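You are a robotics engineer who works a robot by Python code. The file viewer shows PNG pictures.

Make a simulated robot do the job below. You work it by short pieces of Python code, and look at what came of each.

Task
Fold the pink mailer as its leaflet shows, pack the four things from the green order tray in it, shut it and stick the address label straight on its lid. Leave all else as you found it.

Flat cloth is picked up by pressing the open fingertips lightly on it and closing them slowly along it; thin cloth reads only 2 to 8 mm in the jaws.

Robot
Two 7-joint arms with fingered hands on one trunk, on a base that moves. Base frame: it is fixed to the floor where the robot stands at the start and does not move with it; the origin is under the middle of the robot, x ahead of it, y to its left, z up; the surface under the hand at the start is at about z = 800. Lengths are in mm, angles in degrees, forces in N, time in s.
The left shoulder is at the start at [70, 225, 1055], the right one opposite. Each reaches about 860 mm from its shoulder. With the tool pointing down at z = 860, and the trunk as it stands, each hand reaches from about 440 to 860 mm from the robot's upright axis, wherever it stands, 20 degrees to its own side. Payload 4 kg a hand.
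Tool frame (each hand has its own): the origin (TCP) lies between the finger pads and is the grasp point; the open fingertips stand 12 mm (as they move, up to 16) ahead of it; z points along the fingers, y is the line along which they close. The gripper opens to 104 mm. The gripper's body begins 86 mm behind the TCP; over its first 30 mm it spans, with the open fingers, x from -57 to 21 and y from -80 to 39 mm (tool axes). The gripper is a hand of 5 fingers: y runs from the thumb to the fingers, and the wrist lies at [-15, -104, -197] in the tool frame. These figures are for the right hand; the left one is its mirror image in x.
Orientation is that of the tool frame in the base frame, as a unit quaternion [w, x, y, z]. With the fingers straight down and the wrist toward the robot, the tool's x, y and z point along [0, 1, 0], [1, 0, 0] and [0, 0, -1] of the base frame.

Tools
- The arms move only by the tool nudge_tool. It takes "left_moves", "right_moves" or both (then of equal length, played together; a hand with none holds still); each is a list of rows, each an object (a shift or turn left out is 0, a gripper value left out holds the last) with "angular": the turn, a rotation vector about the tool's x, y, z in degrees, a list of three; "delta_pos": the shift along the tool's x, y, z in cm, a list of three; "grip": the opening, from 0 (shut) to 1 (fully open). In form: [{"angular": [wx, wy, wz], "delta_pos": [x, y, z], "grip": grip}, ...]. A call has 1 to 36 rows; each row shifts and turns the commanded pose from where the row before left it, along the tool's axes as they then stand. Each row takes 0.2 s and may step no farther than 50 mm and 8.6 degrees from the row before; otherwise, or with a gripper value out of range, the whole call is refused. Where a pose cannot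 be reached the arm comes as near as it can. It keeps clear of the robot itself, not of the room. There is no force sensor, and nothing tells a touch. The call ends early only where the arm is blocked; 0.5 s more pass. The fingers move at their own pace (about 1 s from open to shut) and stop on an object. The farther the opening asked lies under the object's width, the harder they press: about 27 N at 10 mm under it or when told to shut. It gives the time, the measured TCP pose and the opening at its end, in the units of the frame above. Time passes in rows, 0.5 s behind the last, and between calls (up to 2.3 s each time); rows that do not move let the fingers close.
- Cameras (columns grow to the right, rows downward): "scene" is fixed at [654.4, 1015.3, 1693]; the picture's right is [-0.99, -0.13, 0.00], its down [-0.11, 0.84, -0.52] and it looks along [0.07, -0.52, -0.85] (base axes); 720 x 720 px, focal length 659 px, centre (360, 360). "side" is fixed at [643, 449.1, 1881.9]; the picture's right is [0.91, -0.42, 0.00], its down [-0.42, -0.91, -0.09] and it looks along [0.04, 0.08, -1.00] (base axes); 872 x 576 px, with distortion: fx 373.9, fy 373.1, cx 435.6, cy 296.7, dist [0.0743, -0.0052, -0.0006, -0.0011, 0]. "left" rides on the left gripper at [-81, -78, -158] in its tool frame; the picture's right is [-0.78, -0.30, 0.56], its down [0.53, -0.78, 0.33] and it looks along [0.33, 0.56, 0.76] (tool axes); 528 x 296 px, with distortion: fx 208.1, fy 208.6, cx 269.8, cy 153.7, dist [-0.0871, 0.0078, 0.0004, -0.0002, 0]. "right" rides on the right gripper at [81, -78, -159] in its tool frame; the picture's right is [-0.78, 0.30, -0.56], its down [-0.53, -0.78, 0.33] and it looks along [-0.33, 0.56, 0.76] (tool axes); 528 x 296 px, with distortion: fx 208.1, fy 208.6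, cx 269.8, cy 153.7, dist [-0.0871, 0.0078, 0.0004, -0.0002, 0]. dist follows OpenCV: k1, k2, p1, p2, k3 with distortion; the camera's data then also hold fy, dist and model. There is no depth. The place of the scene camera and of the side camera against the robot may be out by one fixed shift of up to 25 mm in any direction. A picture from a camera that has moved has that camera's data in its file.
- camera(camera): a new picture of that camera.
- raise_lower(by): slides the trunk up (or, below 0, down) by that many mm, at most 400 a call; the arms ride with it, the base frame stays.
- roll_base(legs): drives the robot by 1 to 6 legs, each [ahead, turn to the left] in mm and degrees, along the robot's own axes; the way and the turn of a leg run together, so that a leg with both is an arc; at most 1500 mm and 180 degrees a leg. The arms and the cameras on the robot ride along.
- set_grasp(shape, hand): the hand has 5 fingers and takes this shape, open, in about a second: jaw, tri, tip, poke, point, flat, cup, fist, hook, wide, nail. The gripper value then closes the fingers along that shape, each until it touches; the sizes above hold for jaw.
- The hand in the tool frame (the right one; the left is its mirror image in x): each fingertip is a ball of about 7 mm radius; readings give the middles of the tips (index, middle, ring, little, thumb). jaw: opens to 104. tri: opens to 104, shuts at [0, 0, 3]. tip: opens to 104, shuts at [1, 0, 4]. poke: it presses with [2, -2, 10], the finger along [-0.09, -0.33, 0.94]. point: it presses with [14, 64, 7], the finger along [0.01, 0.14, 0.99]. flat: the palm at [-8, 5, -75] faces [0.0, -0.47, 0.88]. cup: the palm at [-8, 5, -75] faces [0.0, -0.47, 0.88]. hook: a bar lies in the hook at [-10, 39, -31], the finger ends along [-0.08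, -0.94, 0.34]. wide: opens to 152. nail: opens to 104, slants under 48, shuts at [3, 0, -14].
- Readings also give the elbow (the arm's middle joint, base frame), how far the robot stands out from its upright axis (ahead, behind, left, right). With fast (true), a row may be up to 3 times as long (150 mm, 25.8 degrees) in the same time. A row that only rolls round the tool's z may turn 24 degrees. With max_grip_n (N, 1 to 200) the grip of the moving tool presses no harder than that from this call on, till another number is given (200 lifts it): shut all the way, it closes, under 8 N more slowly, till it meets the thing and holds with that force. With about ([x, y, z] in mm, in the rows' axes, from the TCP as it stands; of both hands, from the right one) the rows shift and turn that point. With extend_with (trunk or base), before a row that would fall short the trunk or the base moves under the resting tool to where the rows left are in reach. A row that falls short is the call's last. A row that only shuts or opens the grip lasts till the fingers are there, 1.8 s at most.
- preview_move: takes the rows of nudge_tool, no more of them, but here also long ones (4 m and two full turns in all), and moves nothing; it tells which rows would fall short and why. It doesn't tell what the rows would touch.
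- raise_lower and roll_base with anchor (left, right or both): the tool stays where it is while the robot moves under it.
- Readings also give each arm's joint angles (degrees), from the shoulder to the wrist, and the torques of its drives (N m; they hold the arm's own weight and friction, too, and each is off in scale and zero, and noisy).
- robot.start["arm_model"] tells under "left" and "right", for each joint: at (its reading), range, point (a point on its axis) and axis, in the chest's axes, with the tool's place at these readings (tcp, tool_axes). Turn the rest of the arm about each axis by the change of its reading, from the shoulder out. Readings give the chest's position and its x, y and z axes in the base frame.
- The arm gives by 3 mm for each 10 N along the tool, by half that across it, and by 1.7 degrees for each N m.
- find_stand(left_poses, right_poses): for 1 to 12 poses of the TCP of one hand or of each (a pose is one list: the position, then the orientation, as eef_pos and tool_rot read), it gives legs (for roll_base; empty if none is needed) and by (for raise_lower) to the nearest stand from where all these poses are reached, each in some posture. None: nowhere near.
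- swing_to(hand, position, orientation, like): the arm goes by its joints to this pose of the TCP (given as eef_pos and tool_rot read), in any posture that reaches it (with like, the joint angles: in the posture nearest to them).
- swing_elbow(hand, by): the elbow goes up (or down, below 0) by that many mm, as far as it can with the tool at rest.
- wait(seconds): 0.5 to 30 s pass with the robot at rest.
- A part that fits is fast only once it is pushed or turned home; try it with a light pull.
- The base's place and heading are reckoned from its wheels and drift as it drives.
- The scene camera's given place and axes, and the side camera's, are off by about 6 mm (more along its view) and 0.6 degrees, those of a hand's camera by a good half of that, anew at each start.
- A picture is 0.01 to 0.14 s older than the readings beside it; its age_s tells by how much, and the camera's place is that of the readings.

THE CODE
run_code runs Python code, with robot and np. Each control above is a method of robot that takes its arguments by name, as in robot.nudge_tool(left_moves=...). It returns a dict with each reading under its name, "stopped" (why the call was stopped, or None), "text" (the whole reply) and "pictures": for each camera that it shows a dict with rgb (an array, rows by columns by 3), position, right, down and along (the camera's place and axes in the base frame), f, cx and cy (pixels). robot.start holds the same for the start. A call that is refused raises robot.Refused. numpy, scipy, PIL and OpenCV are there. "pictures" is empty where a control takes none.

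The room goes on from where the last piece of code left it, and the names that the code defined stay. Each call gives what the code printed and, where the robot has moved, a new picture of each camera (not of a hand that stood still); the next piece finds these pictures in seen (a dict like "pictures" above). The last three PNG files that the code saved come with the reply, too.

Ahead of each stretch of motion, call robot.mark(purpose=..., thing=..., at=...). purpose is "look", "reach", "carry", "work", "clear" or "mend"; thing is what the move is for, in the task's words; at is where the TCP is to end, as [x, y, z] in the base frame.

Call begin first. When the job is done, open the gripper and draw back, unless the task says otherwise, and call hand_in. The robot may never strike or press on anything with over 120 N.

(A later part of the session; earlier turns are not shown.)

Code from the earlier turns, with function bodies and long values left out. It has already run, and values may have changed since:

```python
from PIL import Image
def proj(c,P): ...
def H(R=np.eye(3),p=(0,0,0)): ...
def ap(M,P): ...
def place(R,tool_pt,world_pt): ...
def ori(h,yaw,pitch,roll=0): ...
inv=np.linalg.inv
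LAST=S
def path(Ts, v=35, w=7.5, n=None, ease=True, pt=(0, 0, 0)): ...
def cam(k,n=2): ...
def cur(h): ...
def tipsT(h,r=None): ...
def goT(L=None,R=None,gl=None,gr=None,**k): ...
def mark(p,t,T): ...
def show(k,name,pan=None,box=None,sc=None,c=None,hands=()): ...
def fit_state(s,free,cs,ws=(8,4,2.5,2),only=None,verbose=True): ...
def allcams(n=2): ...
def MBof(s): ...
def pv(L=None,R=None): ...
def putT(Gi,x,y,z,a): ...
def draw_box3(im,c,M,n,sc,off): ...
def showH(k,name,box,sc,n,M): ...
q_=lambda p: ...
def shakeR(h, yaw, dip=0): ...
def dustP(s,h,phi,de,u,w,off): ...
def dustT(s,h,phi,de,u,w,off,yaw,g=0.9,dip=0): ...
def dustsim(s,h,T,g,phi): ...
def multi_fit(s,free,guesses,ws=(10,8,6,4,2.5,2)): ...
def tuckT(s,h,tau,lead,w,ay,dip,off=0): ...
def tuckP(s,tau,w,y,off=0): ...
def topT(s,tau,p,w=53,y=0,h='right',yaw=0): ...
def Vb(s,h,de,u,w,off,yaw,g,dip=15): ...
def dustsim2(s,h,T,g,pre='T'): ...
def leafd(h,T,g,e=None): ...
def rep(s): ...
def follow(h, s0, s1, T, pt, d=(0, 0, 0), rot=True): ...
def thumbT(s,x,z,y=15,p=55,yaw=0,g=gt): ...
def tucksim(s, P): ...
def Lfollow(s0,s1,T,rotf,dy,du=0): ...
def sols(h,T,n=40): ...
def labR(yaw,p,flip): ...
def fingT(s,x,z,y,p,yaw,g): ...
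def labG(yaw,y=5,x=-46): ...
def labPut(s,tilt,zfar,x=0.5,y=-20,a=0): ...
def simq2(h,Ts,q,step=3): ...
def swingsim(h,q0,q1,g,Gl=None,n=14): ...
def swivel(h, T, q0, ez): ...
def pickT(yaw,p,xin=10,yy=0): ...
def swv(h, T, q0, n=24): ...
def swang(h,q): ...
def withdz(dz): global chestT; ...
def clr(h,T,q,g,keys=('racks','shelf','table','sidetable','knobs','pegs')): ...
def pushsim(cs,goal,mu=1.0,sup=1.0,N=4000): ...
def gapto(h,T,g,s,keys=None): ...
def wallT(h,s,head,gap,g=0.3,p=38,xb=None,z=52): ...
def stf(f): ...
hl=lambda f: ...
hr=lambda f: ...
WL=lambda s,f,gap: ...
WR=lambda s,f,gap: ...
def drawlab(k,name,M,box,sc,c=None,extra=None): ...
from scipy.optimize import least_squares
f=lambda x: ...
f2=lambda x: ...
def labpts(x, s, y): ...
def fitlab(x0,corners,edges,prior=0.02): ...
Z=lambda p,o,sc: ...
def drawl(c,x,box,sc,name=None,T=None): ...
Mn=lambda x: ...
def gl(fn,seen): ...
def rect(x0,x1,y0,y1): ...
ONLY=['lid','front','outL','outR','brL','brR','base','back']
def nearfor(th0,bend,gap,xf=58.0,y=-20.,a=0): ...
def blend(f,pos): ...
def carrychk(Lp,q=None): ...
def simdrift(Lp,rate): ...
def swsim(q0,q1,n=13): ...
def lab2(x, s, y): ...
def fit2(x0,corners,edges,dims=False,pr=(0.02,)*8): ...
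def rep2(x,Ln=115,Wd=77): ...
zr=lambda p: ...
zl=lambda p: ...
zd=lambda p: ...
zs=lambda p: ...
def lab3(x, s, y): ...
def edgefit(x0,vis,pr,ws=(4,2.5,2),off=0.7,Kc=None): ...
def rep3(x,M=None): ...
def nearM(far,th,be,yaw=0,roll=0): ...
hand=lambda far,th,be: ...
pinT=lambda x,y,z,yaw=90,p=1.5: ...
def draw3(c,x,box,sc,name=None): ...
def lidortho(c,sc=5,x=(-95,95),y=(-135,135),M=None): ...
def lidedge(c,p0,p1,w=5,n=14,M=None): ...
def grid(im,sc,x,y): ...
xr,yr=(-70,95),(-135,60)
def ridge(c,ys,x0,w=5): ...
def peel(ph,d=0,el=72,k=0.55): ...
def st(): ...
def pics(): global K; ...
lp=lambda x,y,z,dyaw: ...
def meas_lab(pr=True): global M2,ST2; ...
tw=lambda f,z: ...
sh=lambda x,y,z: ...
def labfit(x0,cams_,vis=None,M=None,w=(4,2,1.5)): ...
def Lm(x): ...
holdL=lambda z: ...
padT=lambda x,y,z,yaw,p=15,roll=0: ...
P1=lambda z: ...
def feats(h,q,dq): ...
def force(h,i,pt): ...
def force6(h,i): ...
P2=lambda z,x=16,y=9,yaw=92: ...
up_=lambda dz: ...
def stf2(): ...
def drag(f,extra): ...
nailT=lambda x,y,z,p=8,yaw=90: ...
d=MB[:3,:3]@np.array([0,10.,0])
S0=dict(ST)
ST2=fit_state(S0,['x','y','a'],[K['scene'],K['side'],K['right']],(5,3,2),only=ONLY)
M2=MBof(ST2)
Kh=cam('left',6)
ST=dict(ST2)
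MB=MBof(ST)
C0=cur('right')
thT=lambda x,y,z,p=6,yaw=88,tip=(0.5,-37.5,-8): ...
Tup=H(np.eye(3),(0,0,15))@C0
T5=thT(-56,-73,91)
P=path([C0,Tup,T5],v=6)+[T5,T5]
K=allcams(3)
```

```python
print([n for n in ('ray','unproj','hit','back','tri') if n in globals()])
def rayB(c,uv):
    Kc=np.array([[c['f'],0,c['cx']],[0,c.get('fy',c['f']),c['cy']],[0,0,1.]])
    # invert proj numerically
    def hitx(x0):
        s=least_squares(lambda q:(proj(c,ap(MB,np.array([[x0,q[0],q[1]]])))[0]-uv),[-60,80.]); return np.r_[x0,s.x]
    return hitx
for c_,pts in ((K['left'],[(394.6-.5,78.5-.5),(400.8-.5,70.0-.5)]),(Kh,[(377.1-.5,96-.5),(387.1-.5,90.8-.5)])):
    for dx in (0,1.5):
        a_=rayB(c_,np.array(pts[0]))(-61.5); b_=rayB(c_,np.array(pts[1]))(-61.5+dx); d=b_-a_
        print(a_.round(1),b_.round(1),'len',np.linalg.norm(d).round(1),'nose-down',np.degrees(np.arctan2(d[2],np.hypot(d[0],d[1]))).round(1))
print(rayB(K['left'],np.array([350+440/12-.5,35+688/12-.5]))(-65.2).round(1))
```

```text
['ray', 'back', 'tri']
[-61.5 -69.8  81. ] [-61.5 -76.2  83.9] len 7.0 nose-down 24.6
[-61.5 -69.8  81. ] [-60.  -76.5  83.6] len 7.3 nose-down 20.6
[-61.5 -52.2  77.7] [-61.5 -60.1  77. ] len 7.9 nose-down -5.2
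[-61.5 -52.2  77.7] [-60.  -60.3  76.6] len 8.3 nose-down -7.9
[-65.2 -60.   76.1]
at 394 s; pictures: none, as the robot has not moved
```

```python
TH=(-0.2,-38.8,-6.1)
T6=thT(-54.5,-71,80,p=12,tip=TH); T7=thT(-54.5,-59,80,p=12,tip=TH)
mark('mend','address label: thumbnail under its tab',T7)
P=path([cur('right'),T6],v=4,w=3,pt=TH)+path([T6,T7],v=1.6,pt=TH)
r=goT(R=P)
stf2(); print(LAST['right_fingertips'],LAST['right_gripper_width'])
K=allcams(3)
show('left','a.png',box=(330,45,430,125),sc=12,c=K['left'])
show('scene','b.png',box=(360,185,490,275),sc=9,c=K['scene'])
show('right','c.png',box=(210,140,320,270),sc=8,c=K['right'])
```

```text
right give [-2.3 -1.5  5.7] [-0.48  0.21 -0.05] F [-1.   6.9 -4.6] [-1.32  0.54 -0.52 -0.04 -0.39  0.26  0.04]
left give [0.9 0.8 6.7] [ 0.63 -0.86  0.57] F [-1.3 -3.8 -9.5] [-0.69 -0.97 -0.72  0.21  0.08  0.24  0.06]
[[-54.1  13.3 100. ]
 [-47.1 -34.5 132.9]
 [-31.2 -39.5 140.5]
 [-20.3 -43.2 147.2]
 [-56.9 -60.4  85.3]]
[[-0.3, 36.4, -5.0], [-8.8, -3.6, -46.8], [-24.9, -6.4, -55.2], [-35.9, -8.3, -62.4], [-0.1, -38.8, -5.3]] 60.6
at 397 s; pictures: scene, right, side, a.png, b.png, c.png
```

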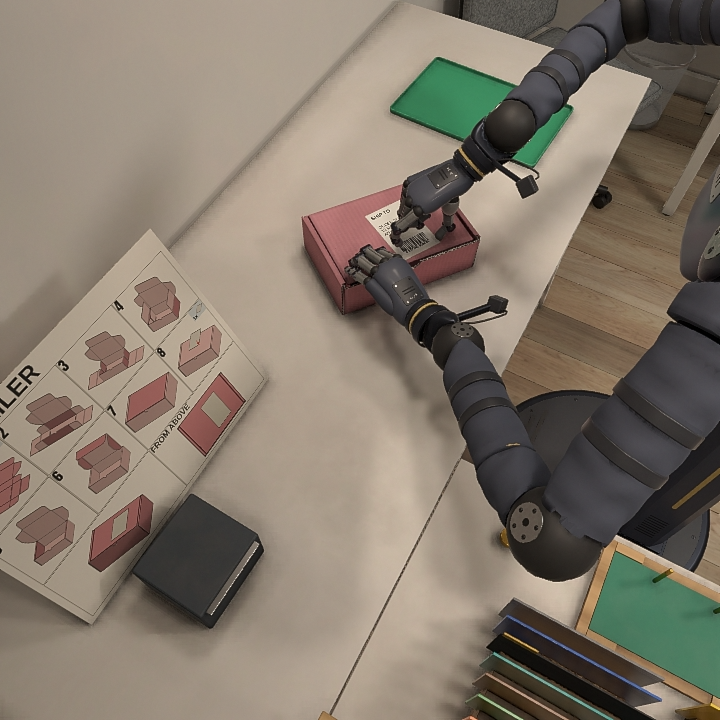

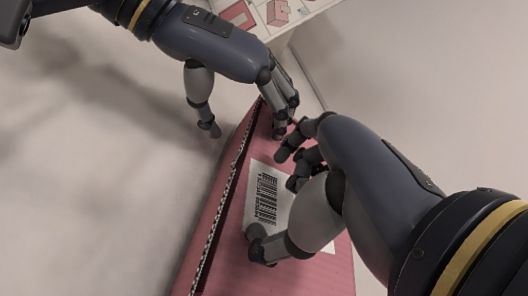

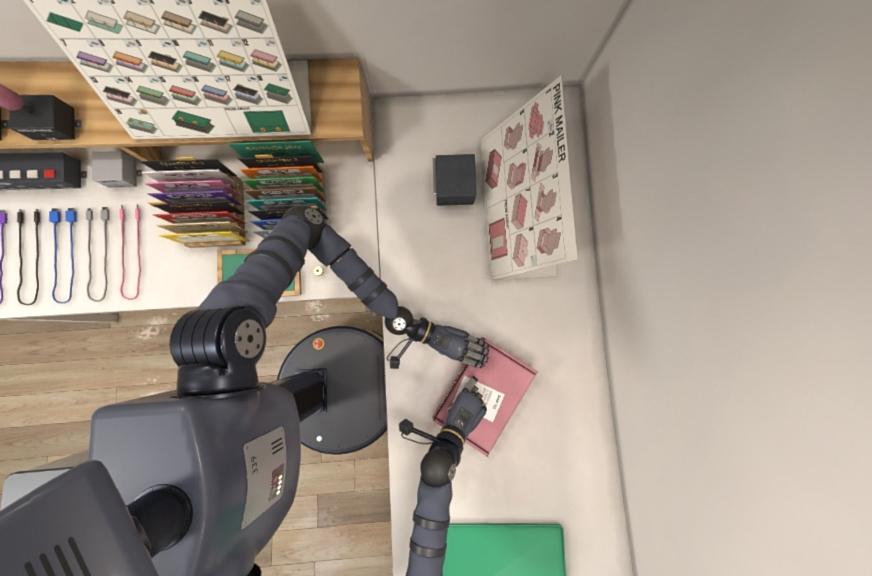

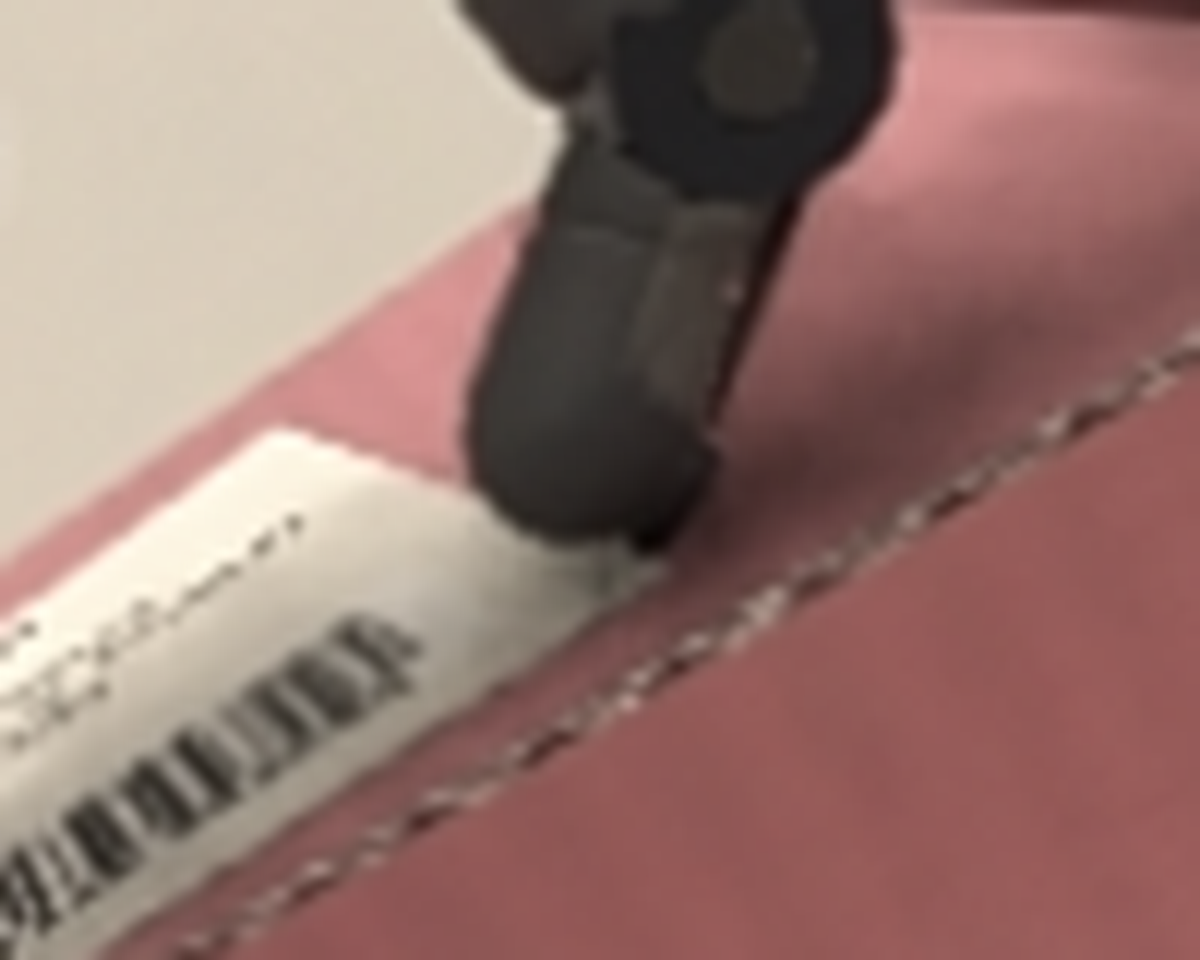

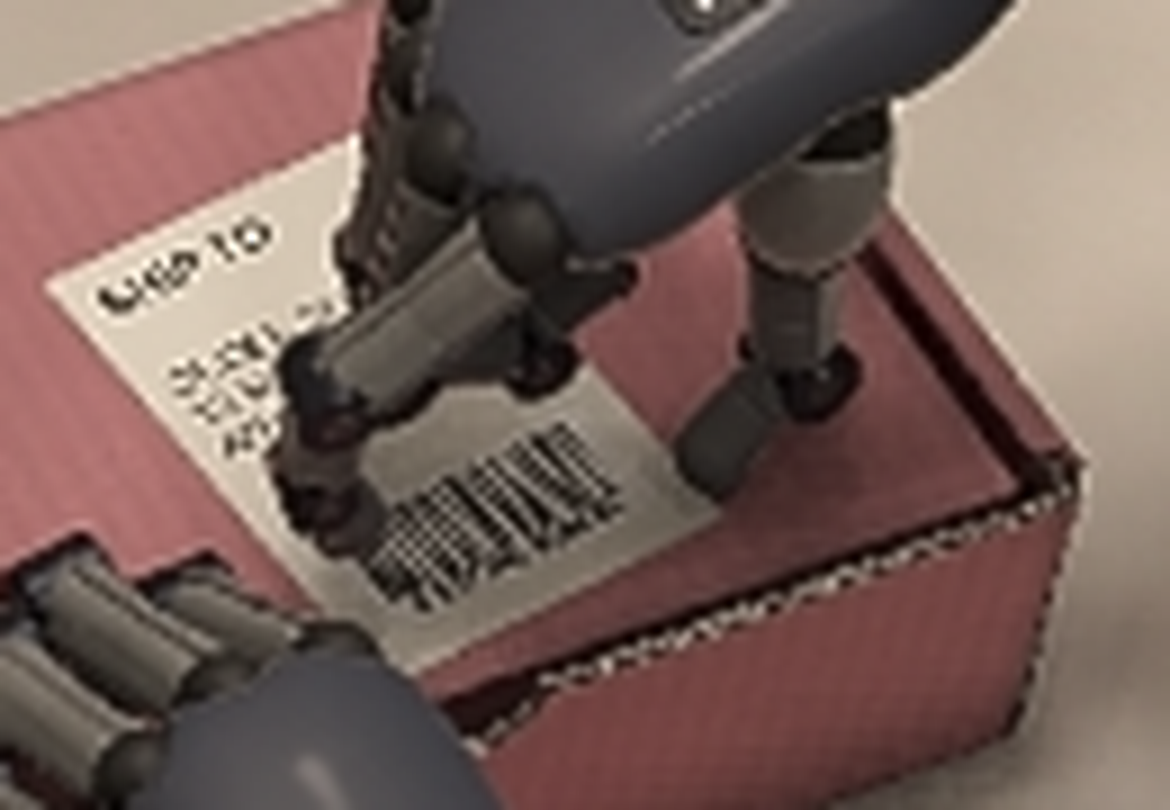

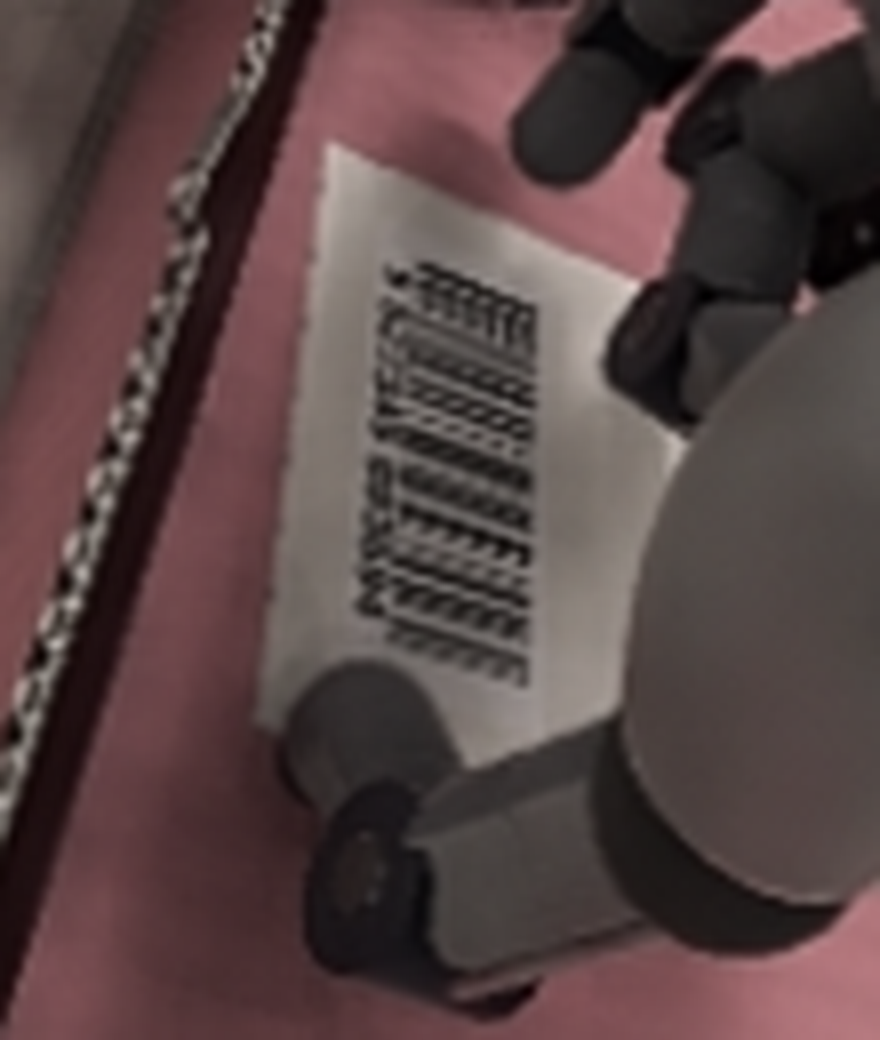

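```python
Kprev=K
T8=thT(-54.5,-55,80,p=12,tip=TH)
mark('mend','address label: thumbnail under its tab',T8)
r=goT(R=path([cur('right'),T8],v=1.2,pt=TH))
stf2(); print(LAST['right_fingertips'],LAST['right_gripper_width'])
K=allcams(3)
show('left','a.png',box=(330,45,430,125),sc=12,c=K['left'])
show('scene','b.png',box=(360,185,490,275),sc=9,c=K['scene'])
show('right','c.png',box=(210,140,320,270),sc=8,c=K['right'])
```

```text
right give [-1.7 -1.9  6.2] [-0.34  0.15  0.1 ] F [-0.8  6.5 -3.5] [-1.88  0.24  0.07  0.35 -0.47  0.14  0.09]
left give [-0.1  2.   7.1] [ 0.63 -0.86  0.57] F [ -2.2  -4.1 -10. ] [-0.8  -1.1  -0.74  0.22  0.01  0.27  0.04]
[[-53.6  16.9 100.6]
 [-46.6 -30.9 133.4]
 [-30.6 -35.9 141. ]
 [-19.7 -39.6 147.7]
 [-55.9 -56.2  86.2]]
[[-0.3, 36.4, -5.0], [-8.8, -3.6, -46.8], [-24.9, -6.4, -55.2], [-35.9, -8.3, -62.4], [-0.4, -38.2, -5.7]] 60.1
at 399 s; pictures: scene, right, side, a.png, b.png, c.png
```

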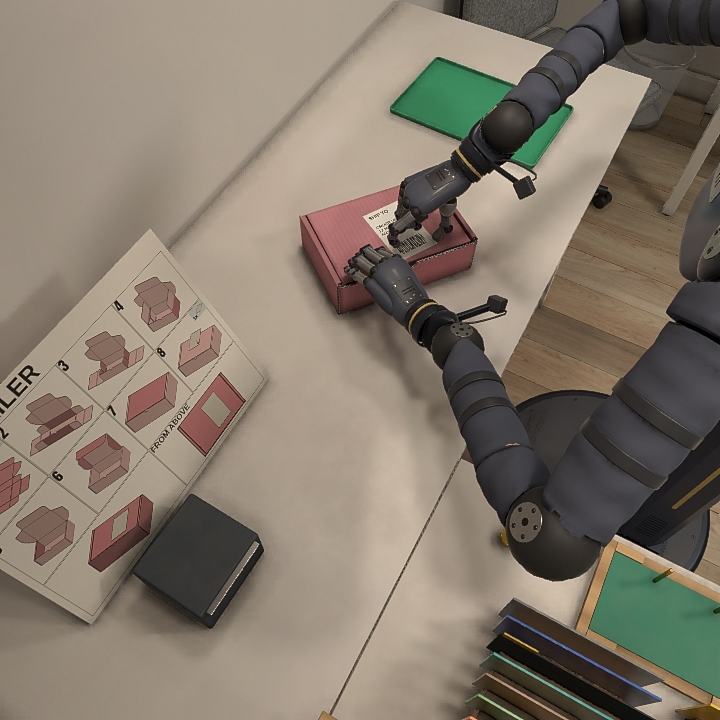

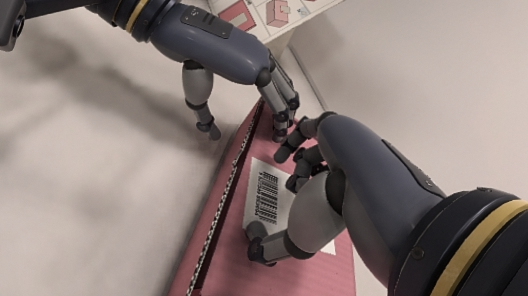

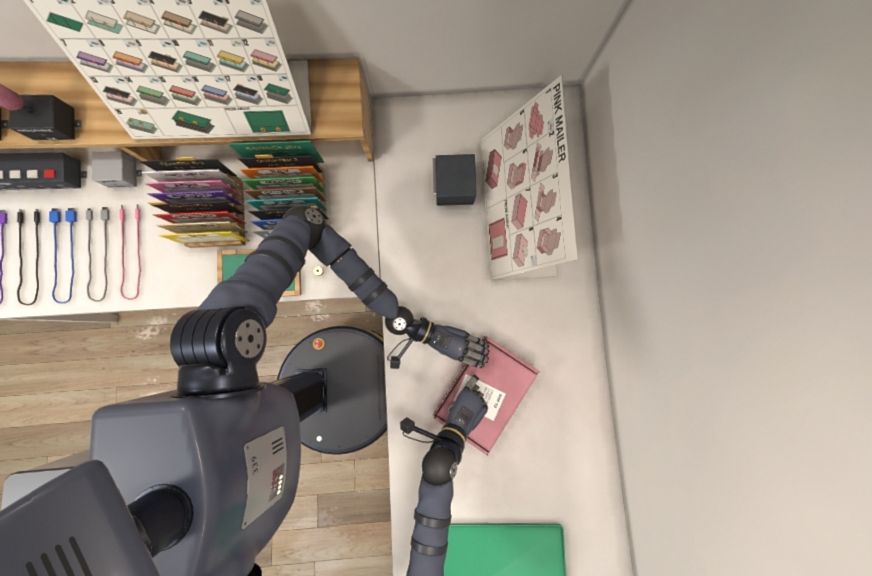

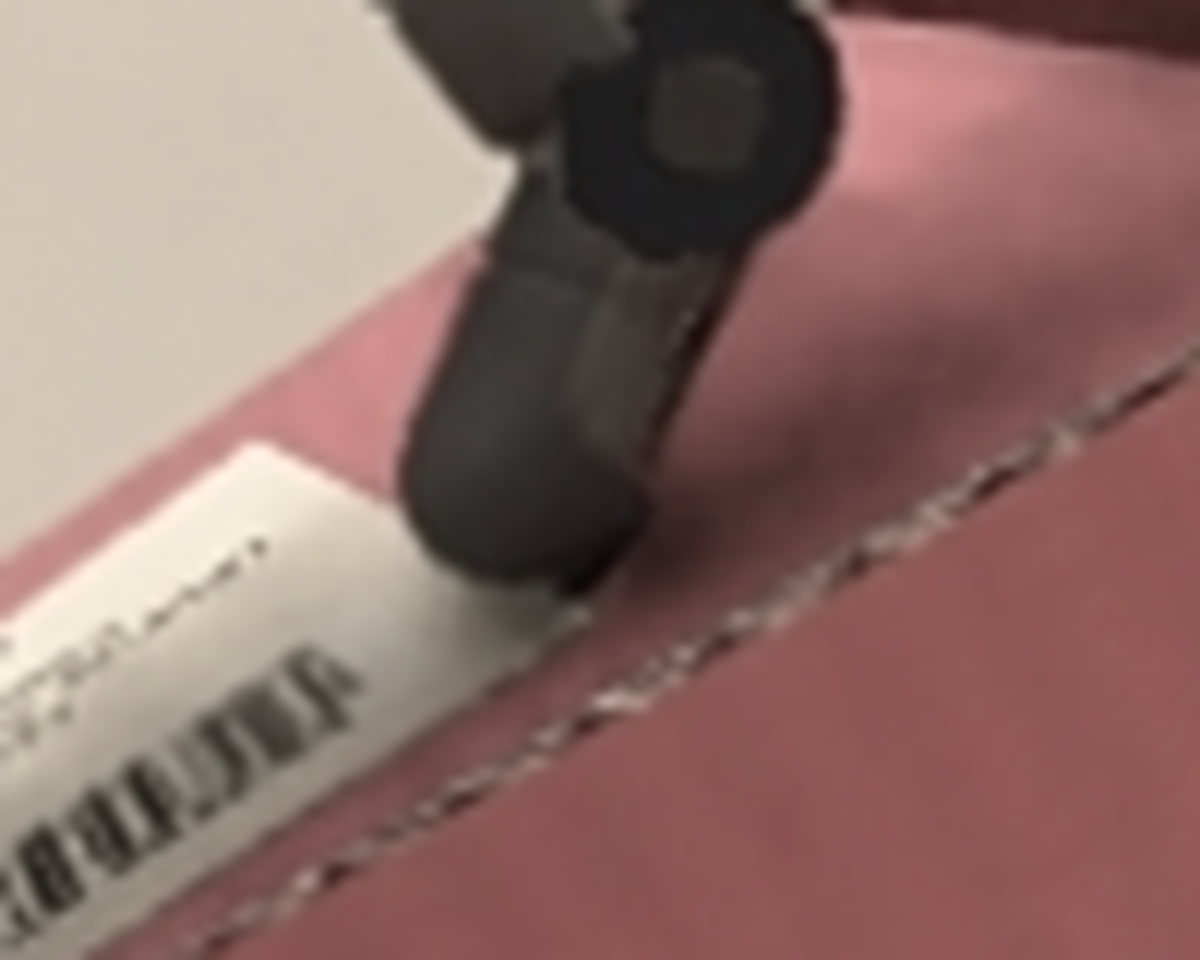

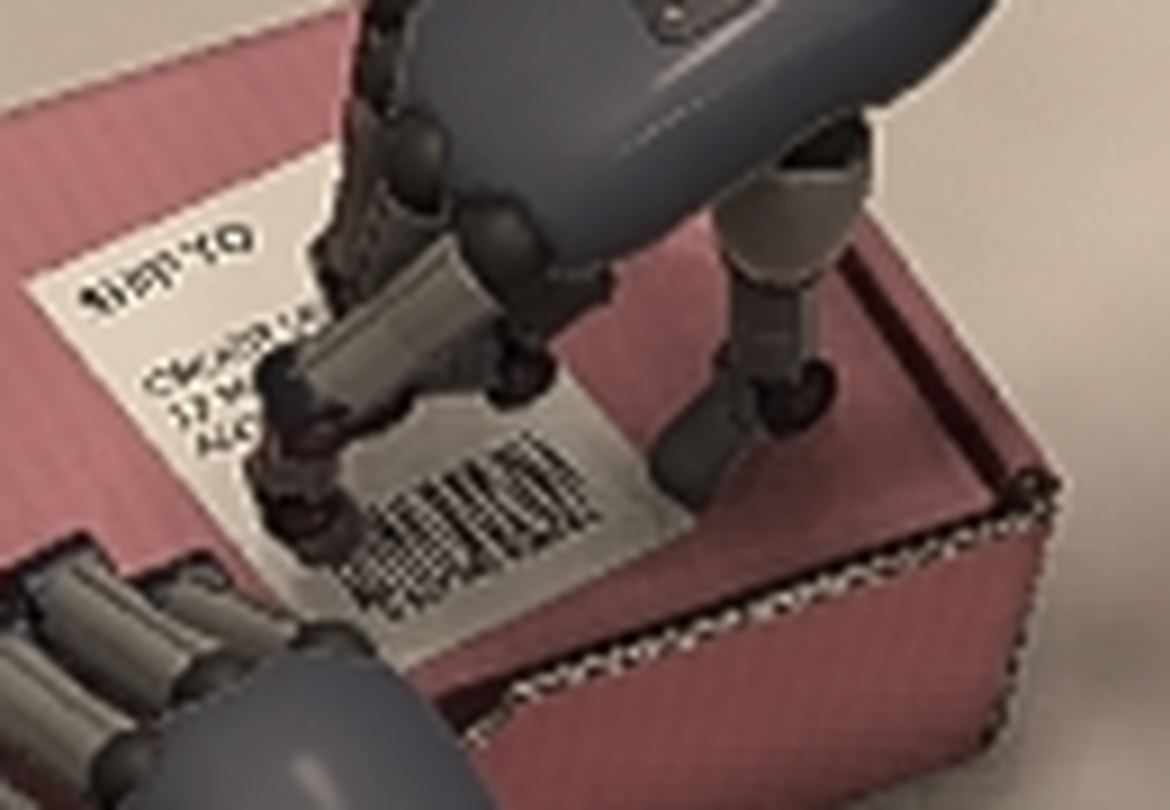

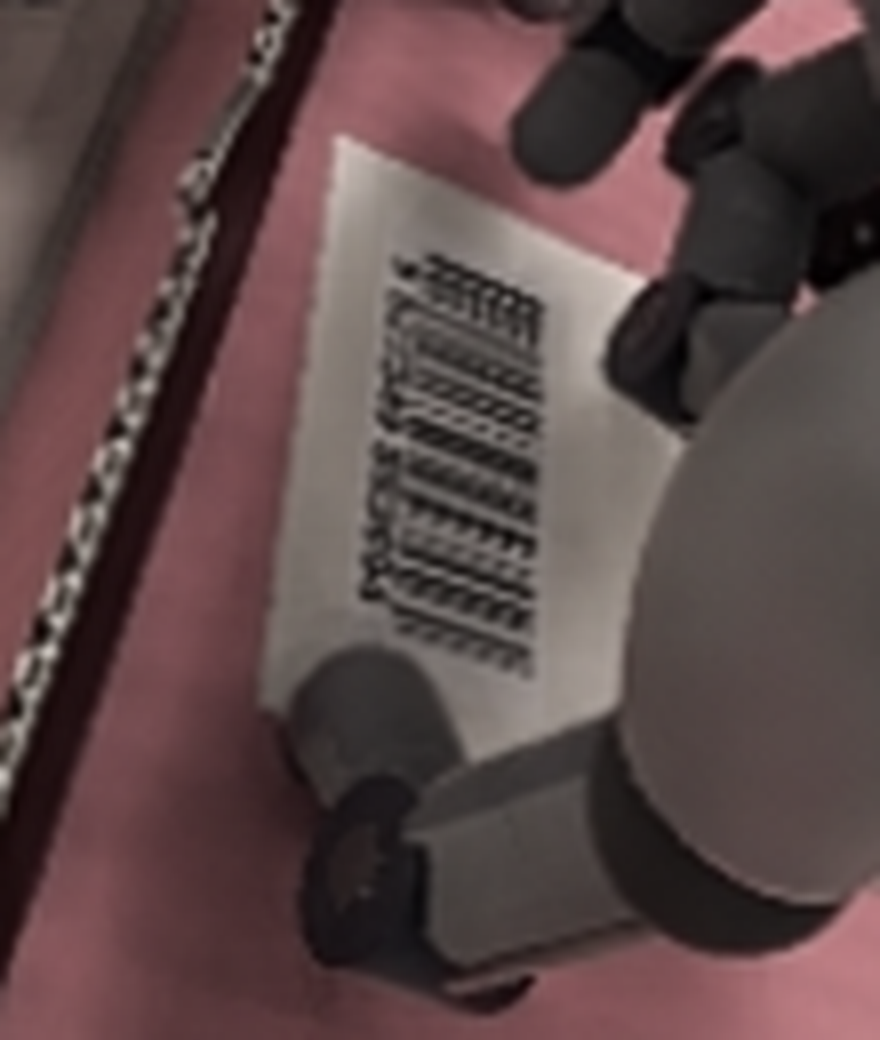

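```python
Tc=cur('right'); Rb=(inv(MB)@Tc)[:3,:3]
NT=np.array(TH)+Rb.T@np.array([0,2.5,-10.3]); print('nail tip tool',NT.round(1)); p0=ap(inv(MB)@Tc,NT); print(p0.round(1))
nT=lambda dy,dz,p:MB@place(ori('right',88,p),NT,p0+np.array([0,dy,dz]))
S1=path([Tc,nT(0.5,0,28)],v=2,w=3,pt=NT); S2=path([S1[-1],nT(1.5,7,31),nT(2.5,13,33)],v=2,w=3,pt=NT)
print(len(S1),len(S2))
print(pv(R=S1+S2))
```

```text
nail tip tool [ -0.1 -38.5   4.5]
[-54.5 -52.5  69.7]
7 8
True
at 399 s; pictures: scene, side
```

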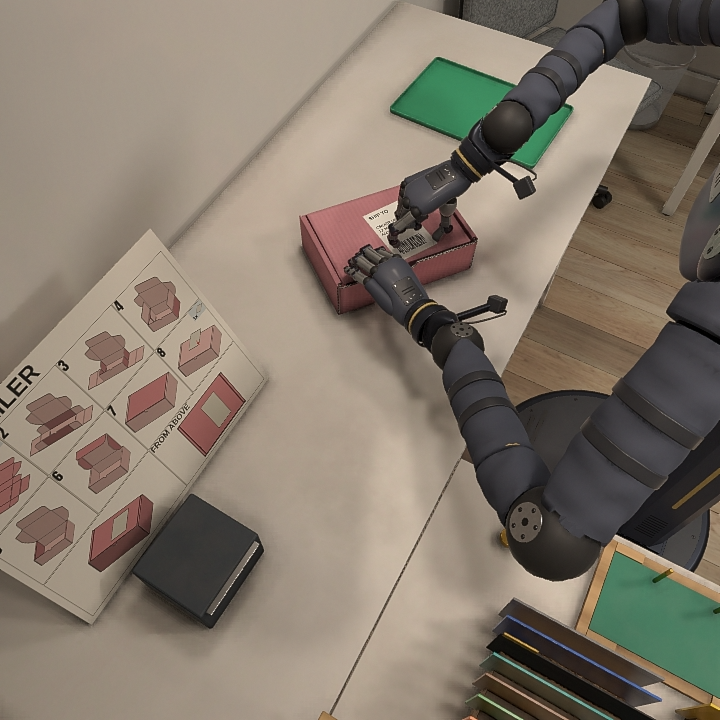

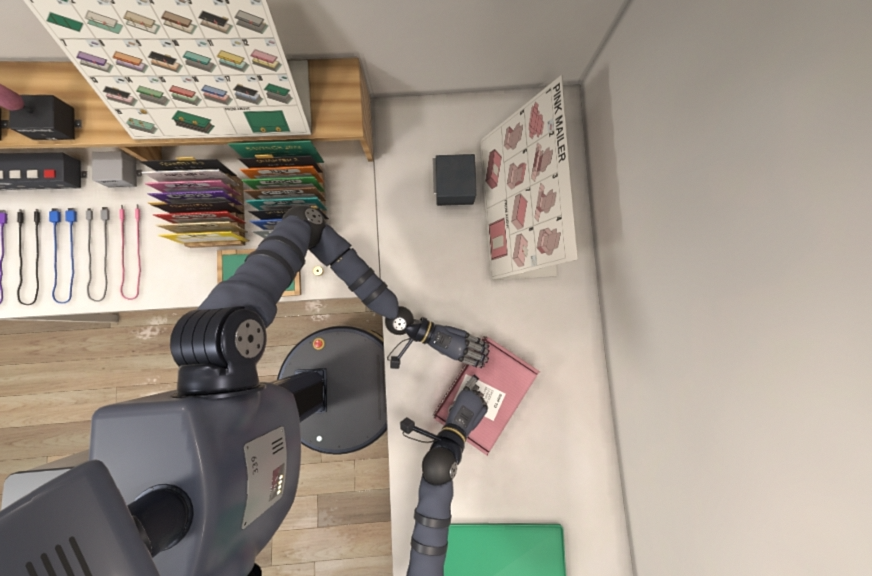

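```python
S1=path([Tc,nT(2,0,28)],v=2,w=2.5,pt=NT)
mark('mend','address label: level the thumbnail at its tab',S1[-1])
r=goT(R=S1)
stf2(); print(LAST['right_fingertips'],LAST['right_gripper_width'])
K=allcams(3)
show('left','a.png',box=(330,45,430,125),sc=12,c=K['left'])
show('scene','b.png',box=(360,185,490,275),sc=9,c=K['scene'])
show('right','c.png',box=(210,140,320,270),sc=8,c=K['right'])
```

```text
right give [-1.7 -2.8  6.3] [-0.33 -0.02  0.09] F [-0.6 -0.6  0.2] [-0.92 -0.28  0.58  0.35 -0.38 -0.19 -0.03]
left give [1.1 2.2 6.9] [ 0.61 -0.96  0.55] F [-7.2 -3.9 -9.3] [-0.85 -1.08 -0.38  0.2   0.01  0.25  0.06]
[[-54.    8.4 119.3]
 [-47.3 -46.7 137.8]
 [-31.4 -53.6 143.9]
 [-20.6 -59.  149.4]
 [-56.5 -58.   84.9]]
[[-0.3, 36.4, -5.0], [-8.8, -3.6, -46.8], [-24.9, -6.4, -55.2], [-35.9, -8.3, -62.4], [0.0, -38.4, -5.4]] 60.2
at 401 s; pictures: scene, right, side, a.png, b.png, c.png
```

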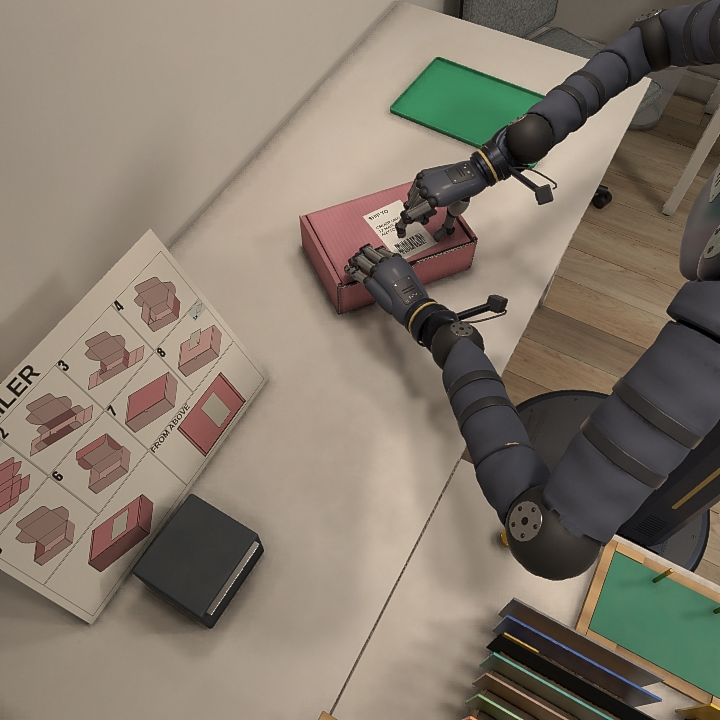

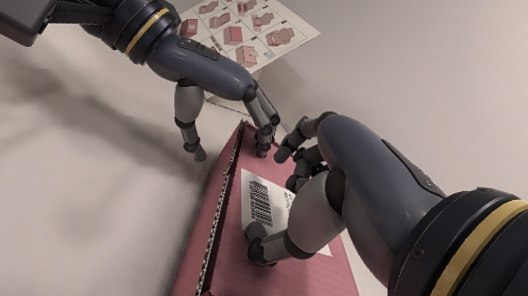

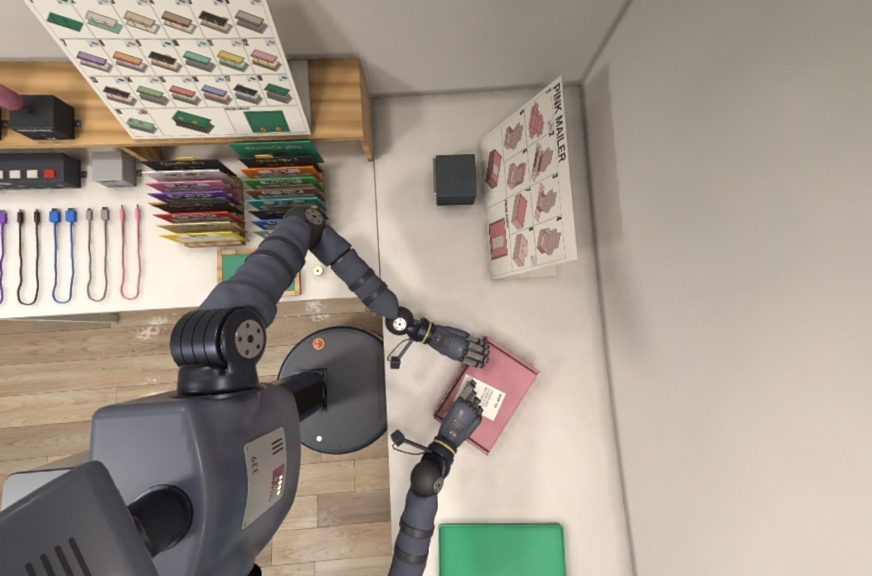

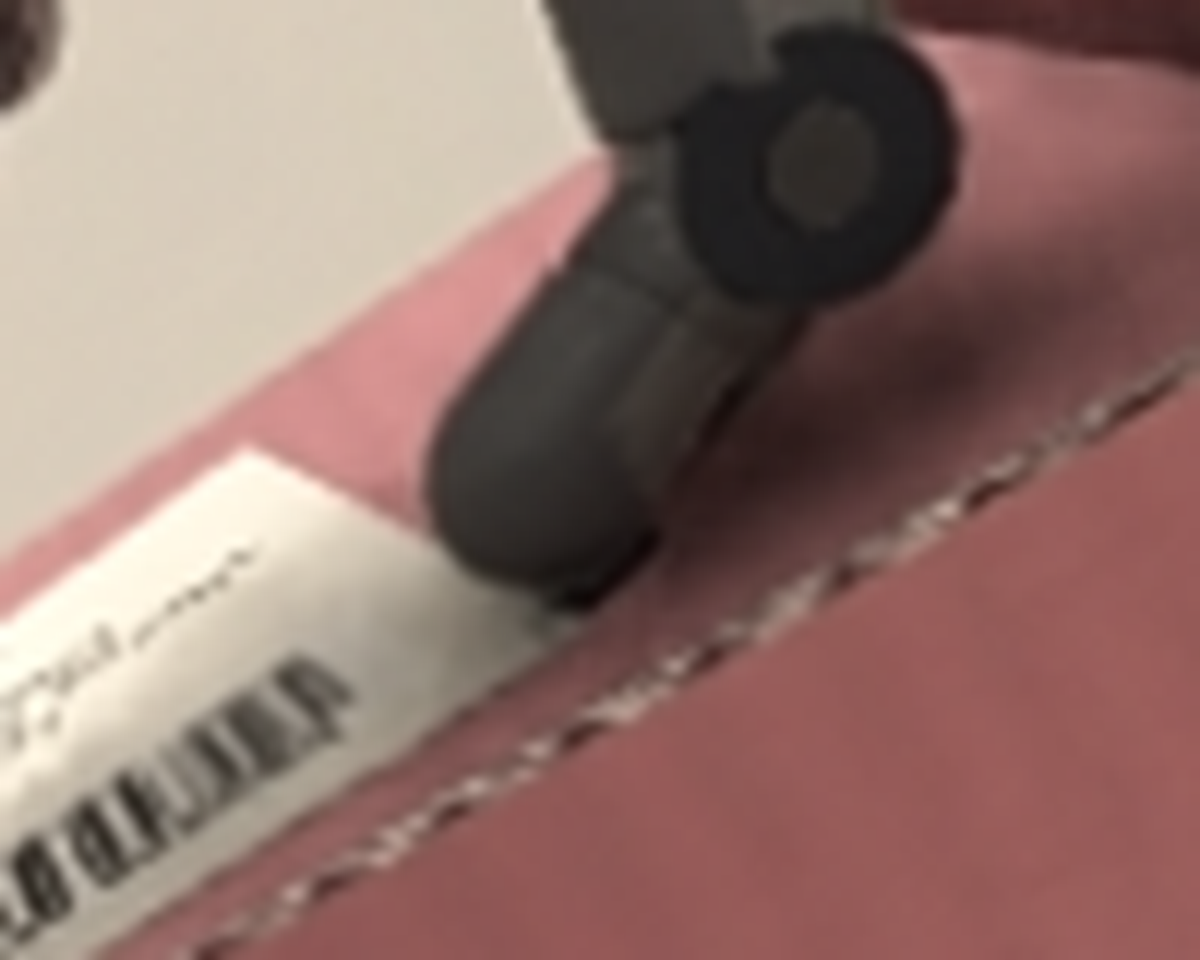

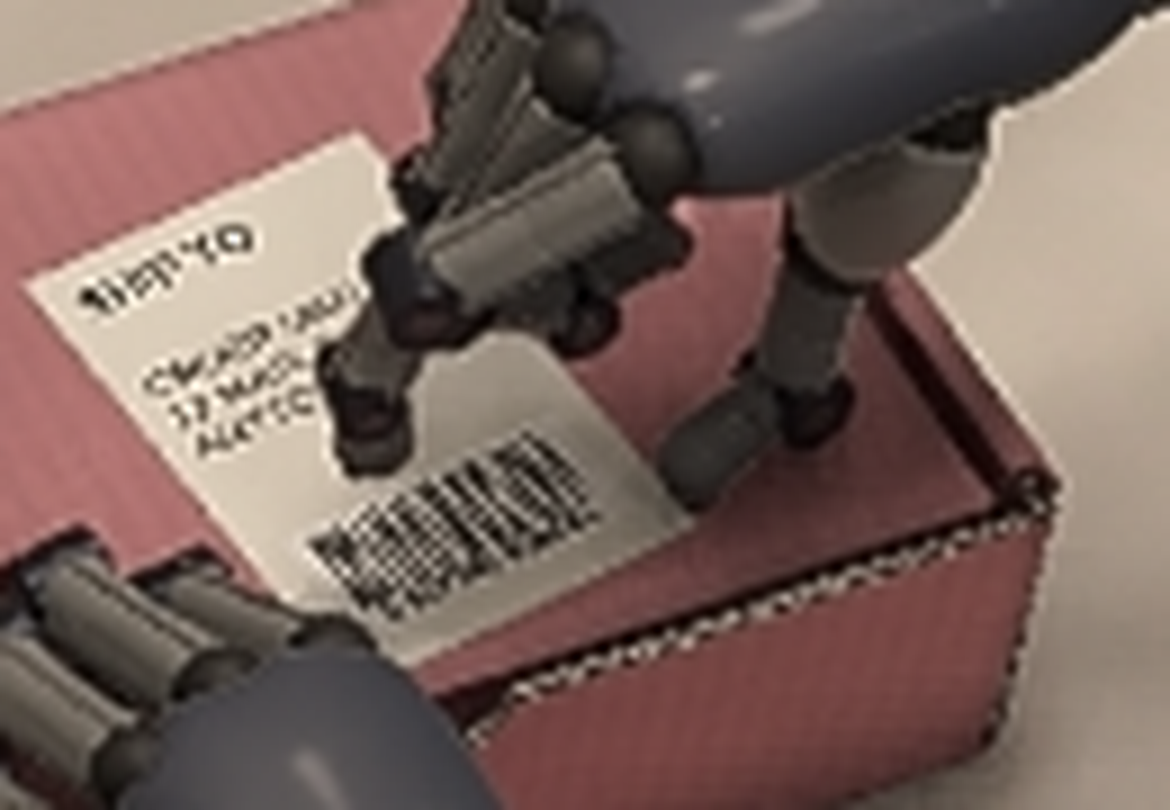

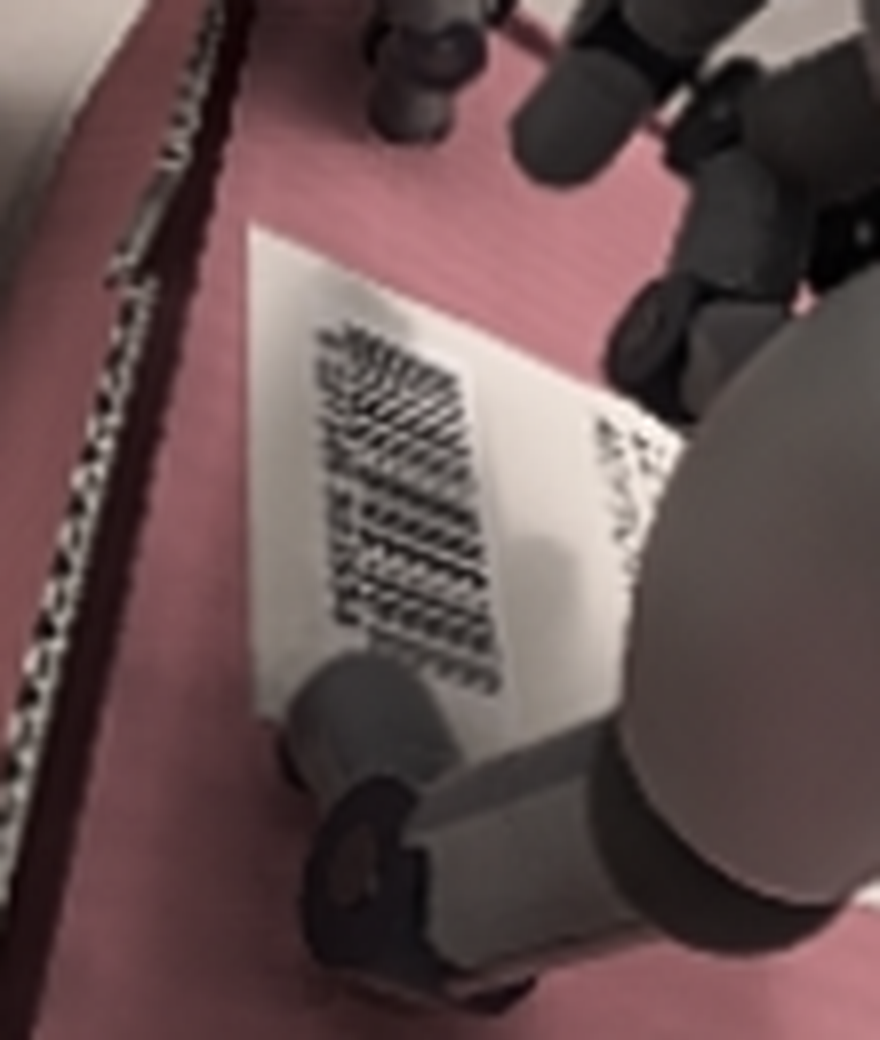

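```python
S2=path([cur('right'),nT(3.5,1,30),nT(5,6,34),nT(7,12,37)],v=1.3,w=2,pt=NT)
mark('mend','address label: lift its tab with the thumbnail',S2[-1])
print(len(S2),pv(R=S2))
r=goT(R=S2)
stf2(); print(LAST['right_fingertips'],LAST['right_gripper_width'])
K=allcams(3)
show('left','a.png',box=(330,45,430,125),sc=12,c=K['left'])
show('scene','b.png',box=(360,185,490,275),sc=9,c=K['scene'])
show('right','c.png',box=(210,140,320,270),sc=8,c=K['right'])
```

```text
12 True
right give [-1.4  0.7  0.9] [0.27 0.17 0.13] F [-0.5 -9.   4.6] [-0.34 -0.58  0.53  3.18  0.18 -0.86  0.01]
left give [0.9 2.3 7.3] [ 0.75 -0.99  0.49] F [ -1.9  -1.9 -12.1] [-0.59 -0.83 -0.67  0.17  0.08  0.21  0.09]
[[-53.8   9.2 135.4]
 [-47.1 -48.2 144.4]
 [-31.3 -56.  149.4]
 [-20.5 -62.3 153.9]
 [-56.1 -50.3  91.5]]
[[-0.3, 36.4, -5.0], [-8.8, -3.6, -46.8], [-24.9, -6.4, -55.2], [-35.9, -8.3, -62.4], [-0.1, -37.6, -6.1]] 60.1
at 403 s; pictures: scene, right, side, a.png, b.png, c.png
```

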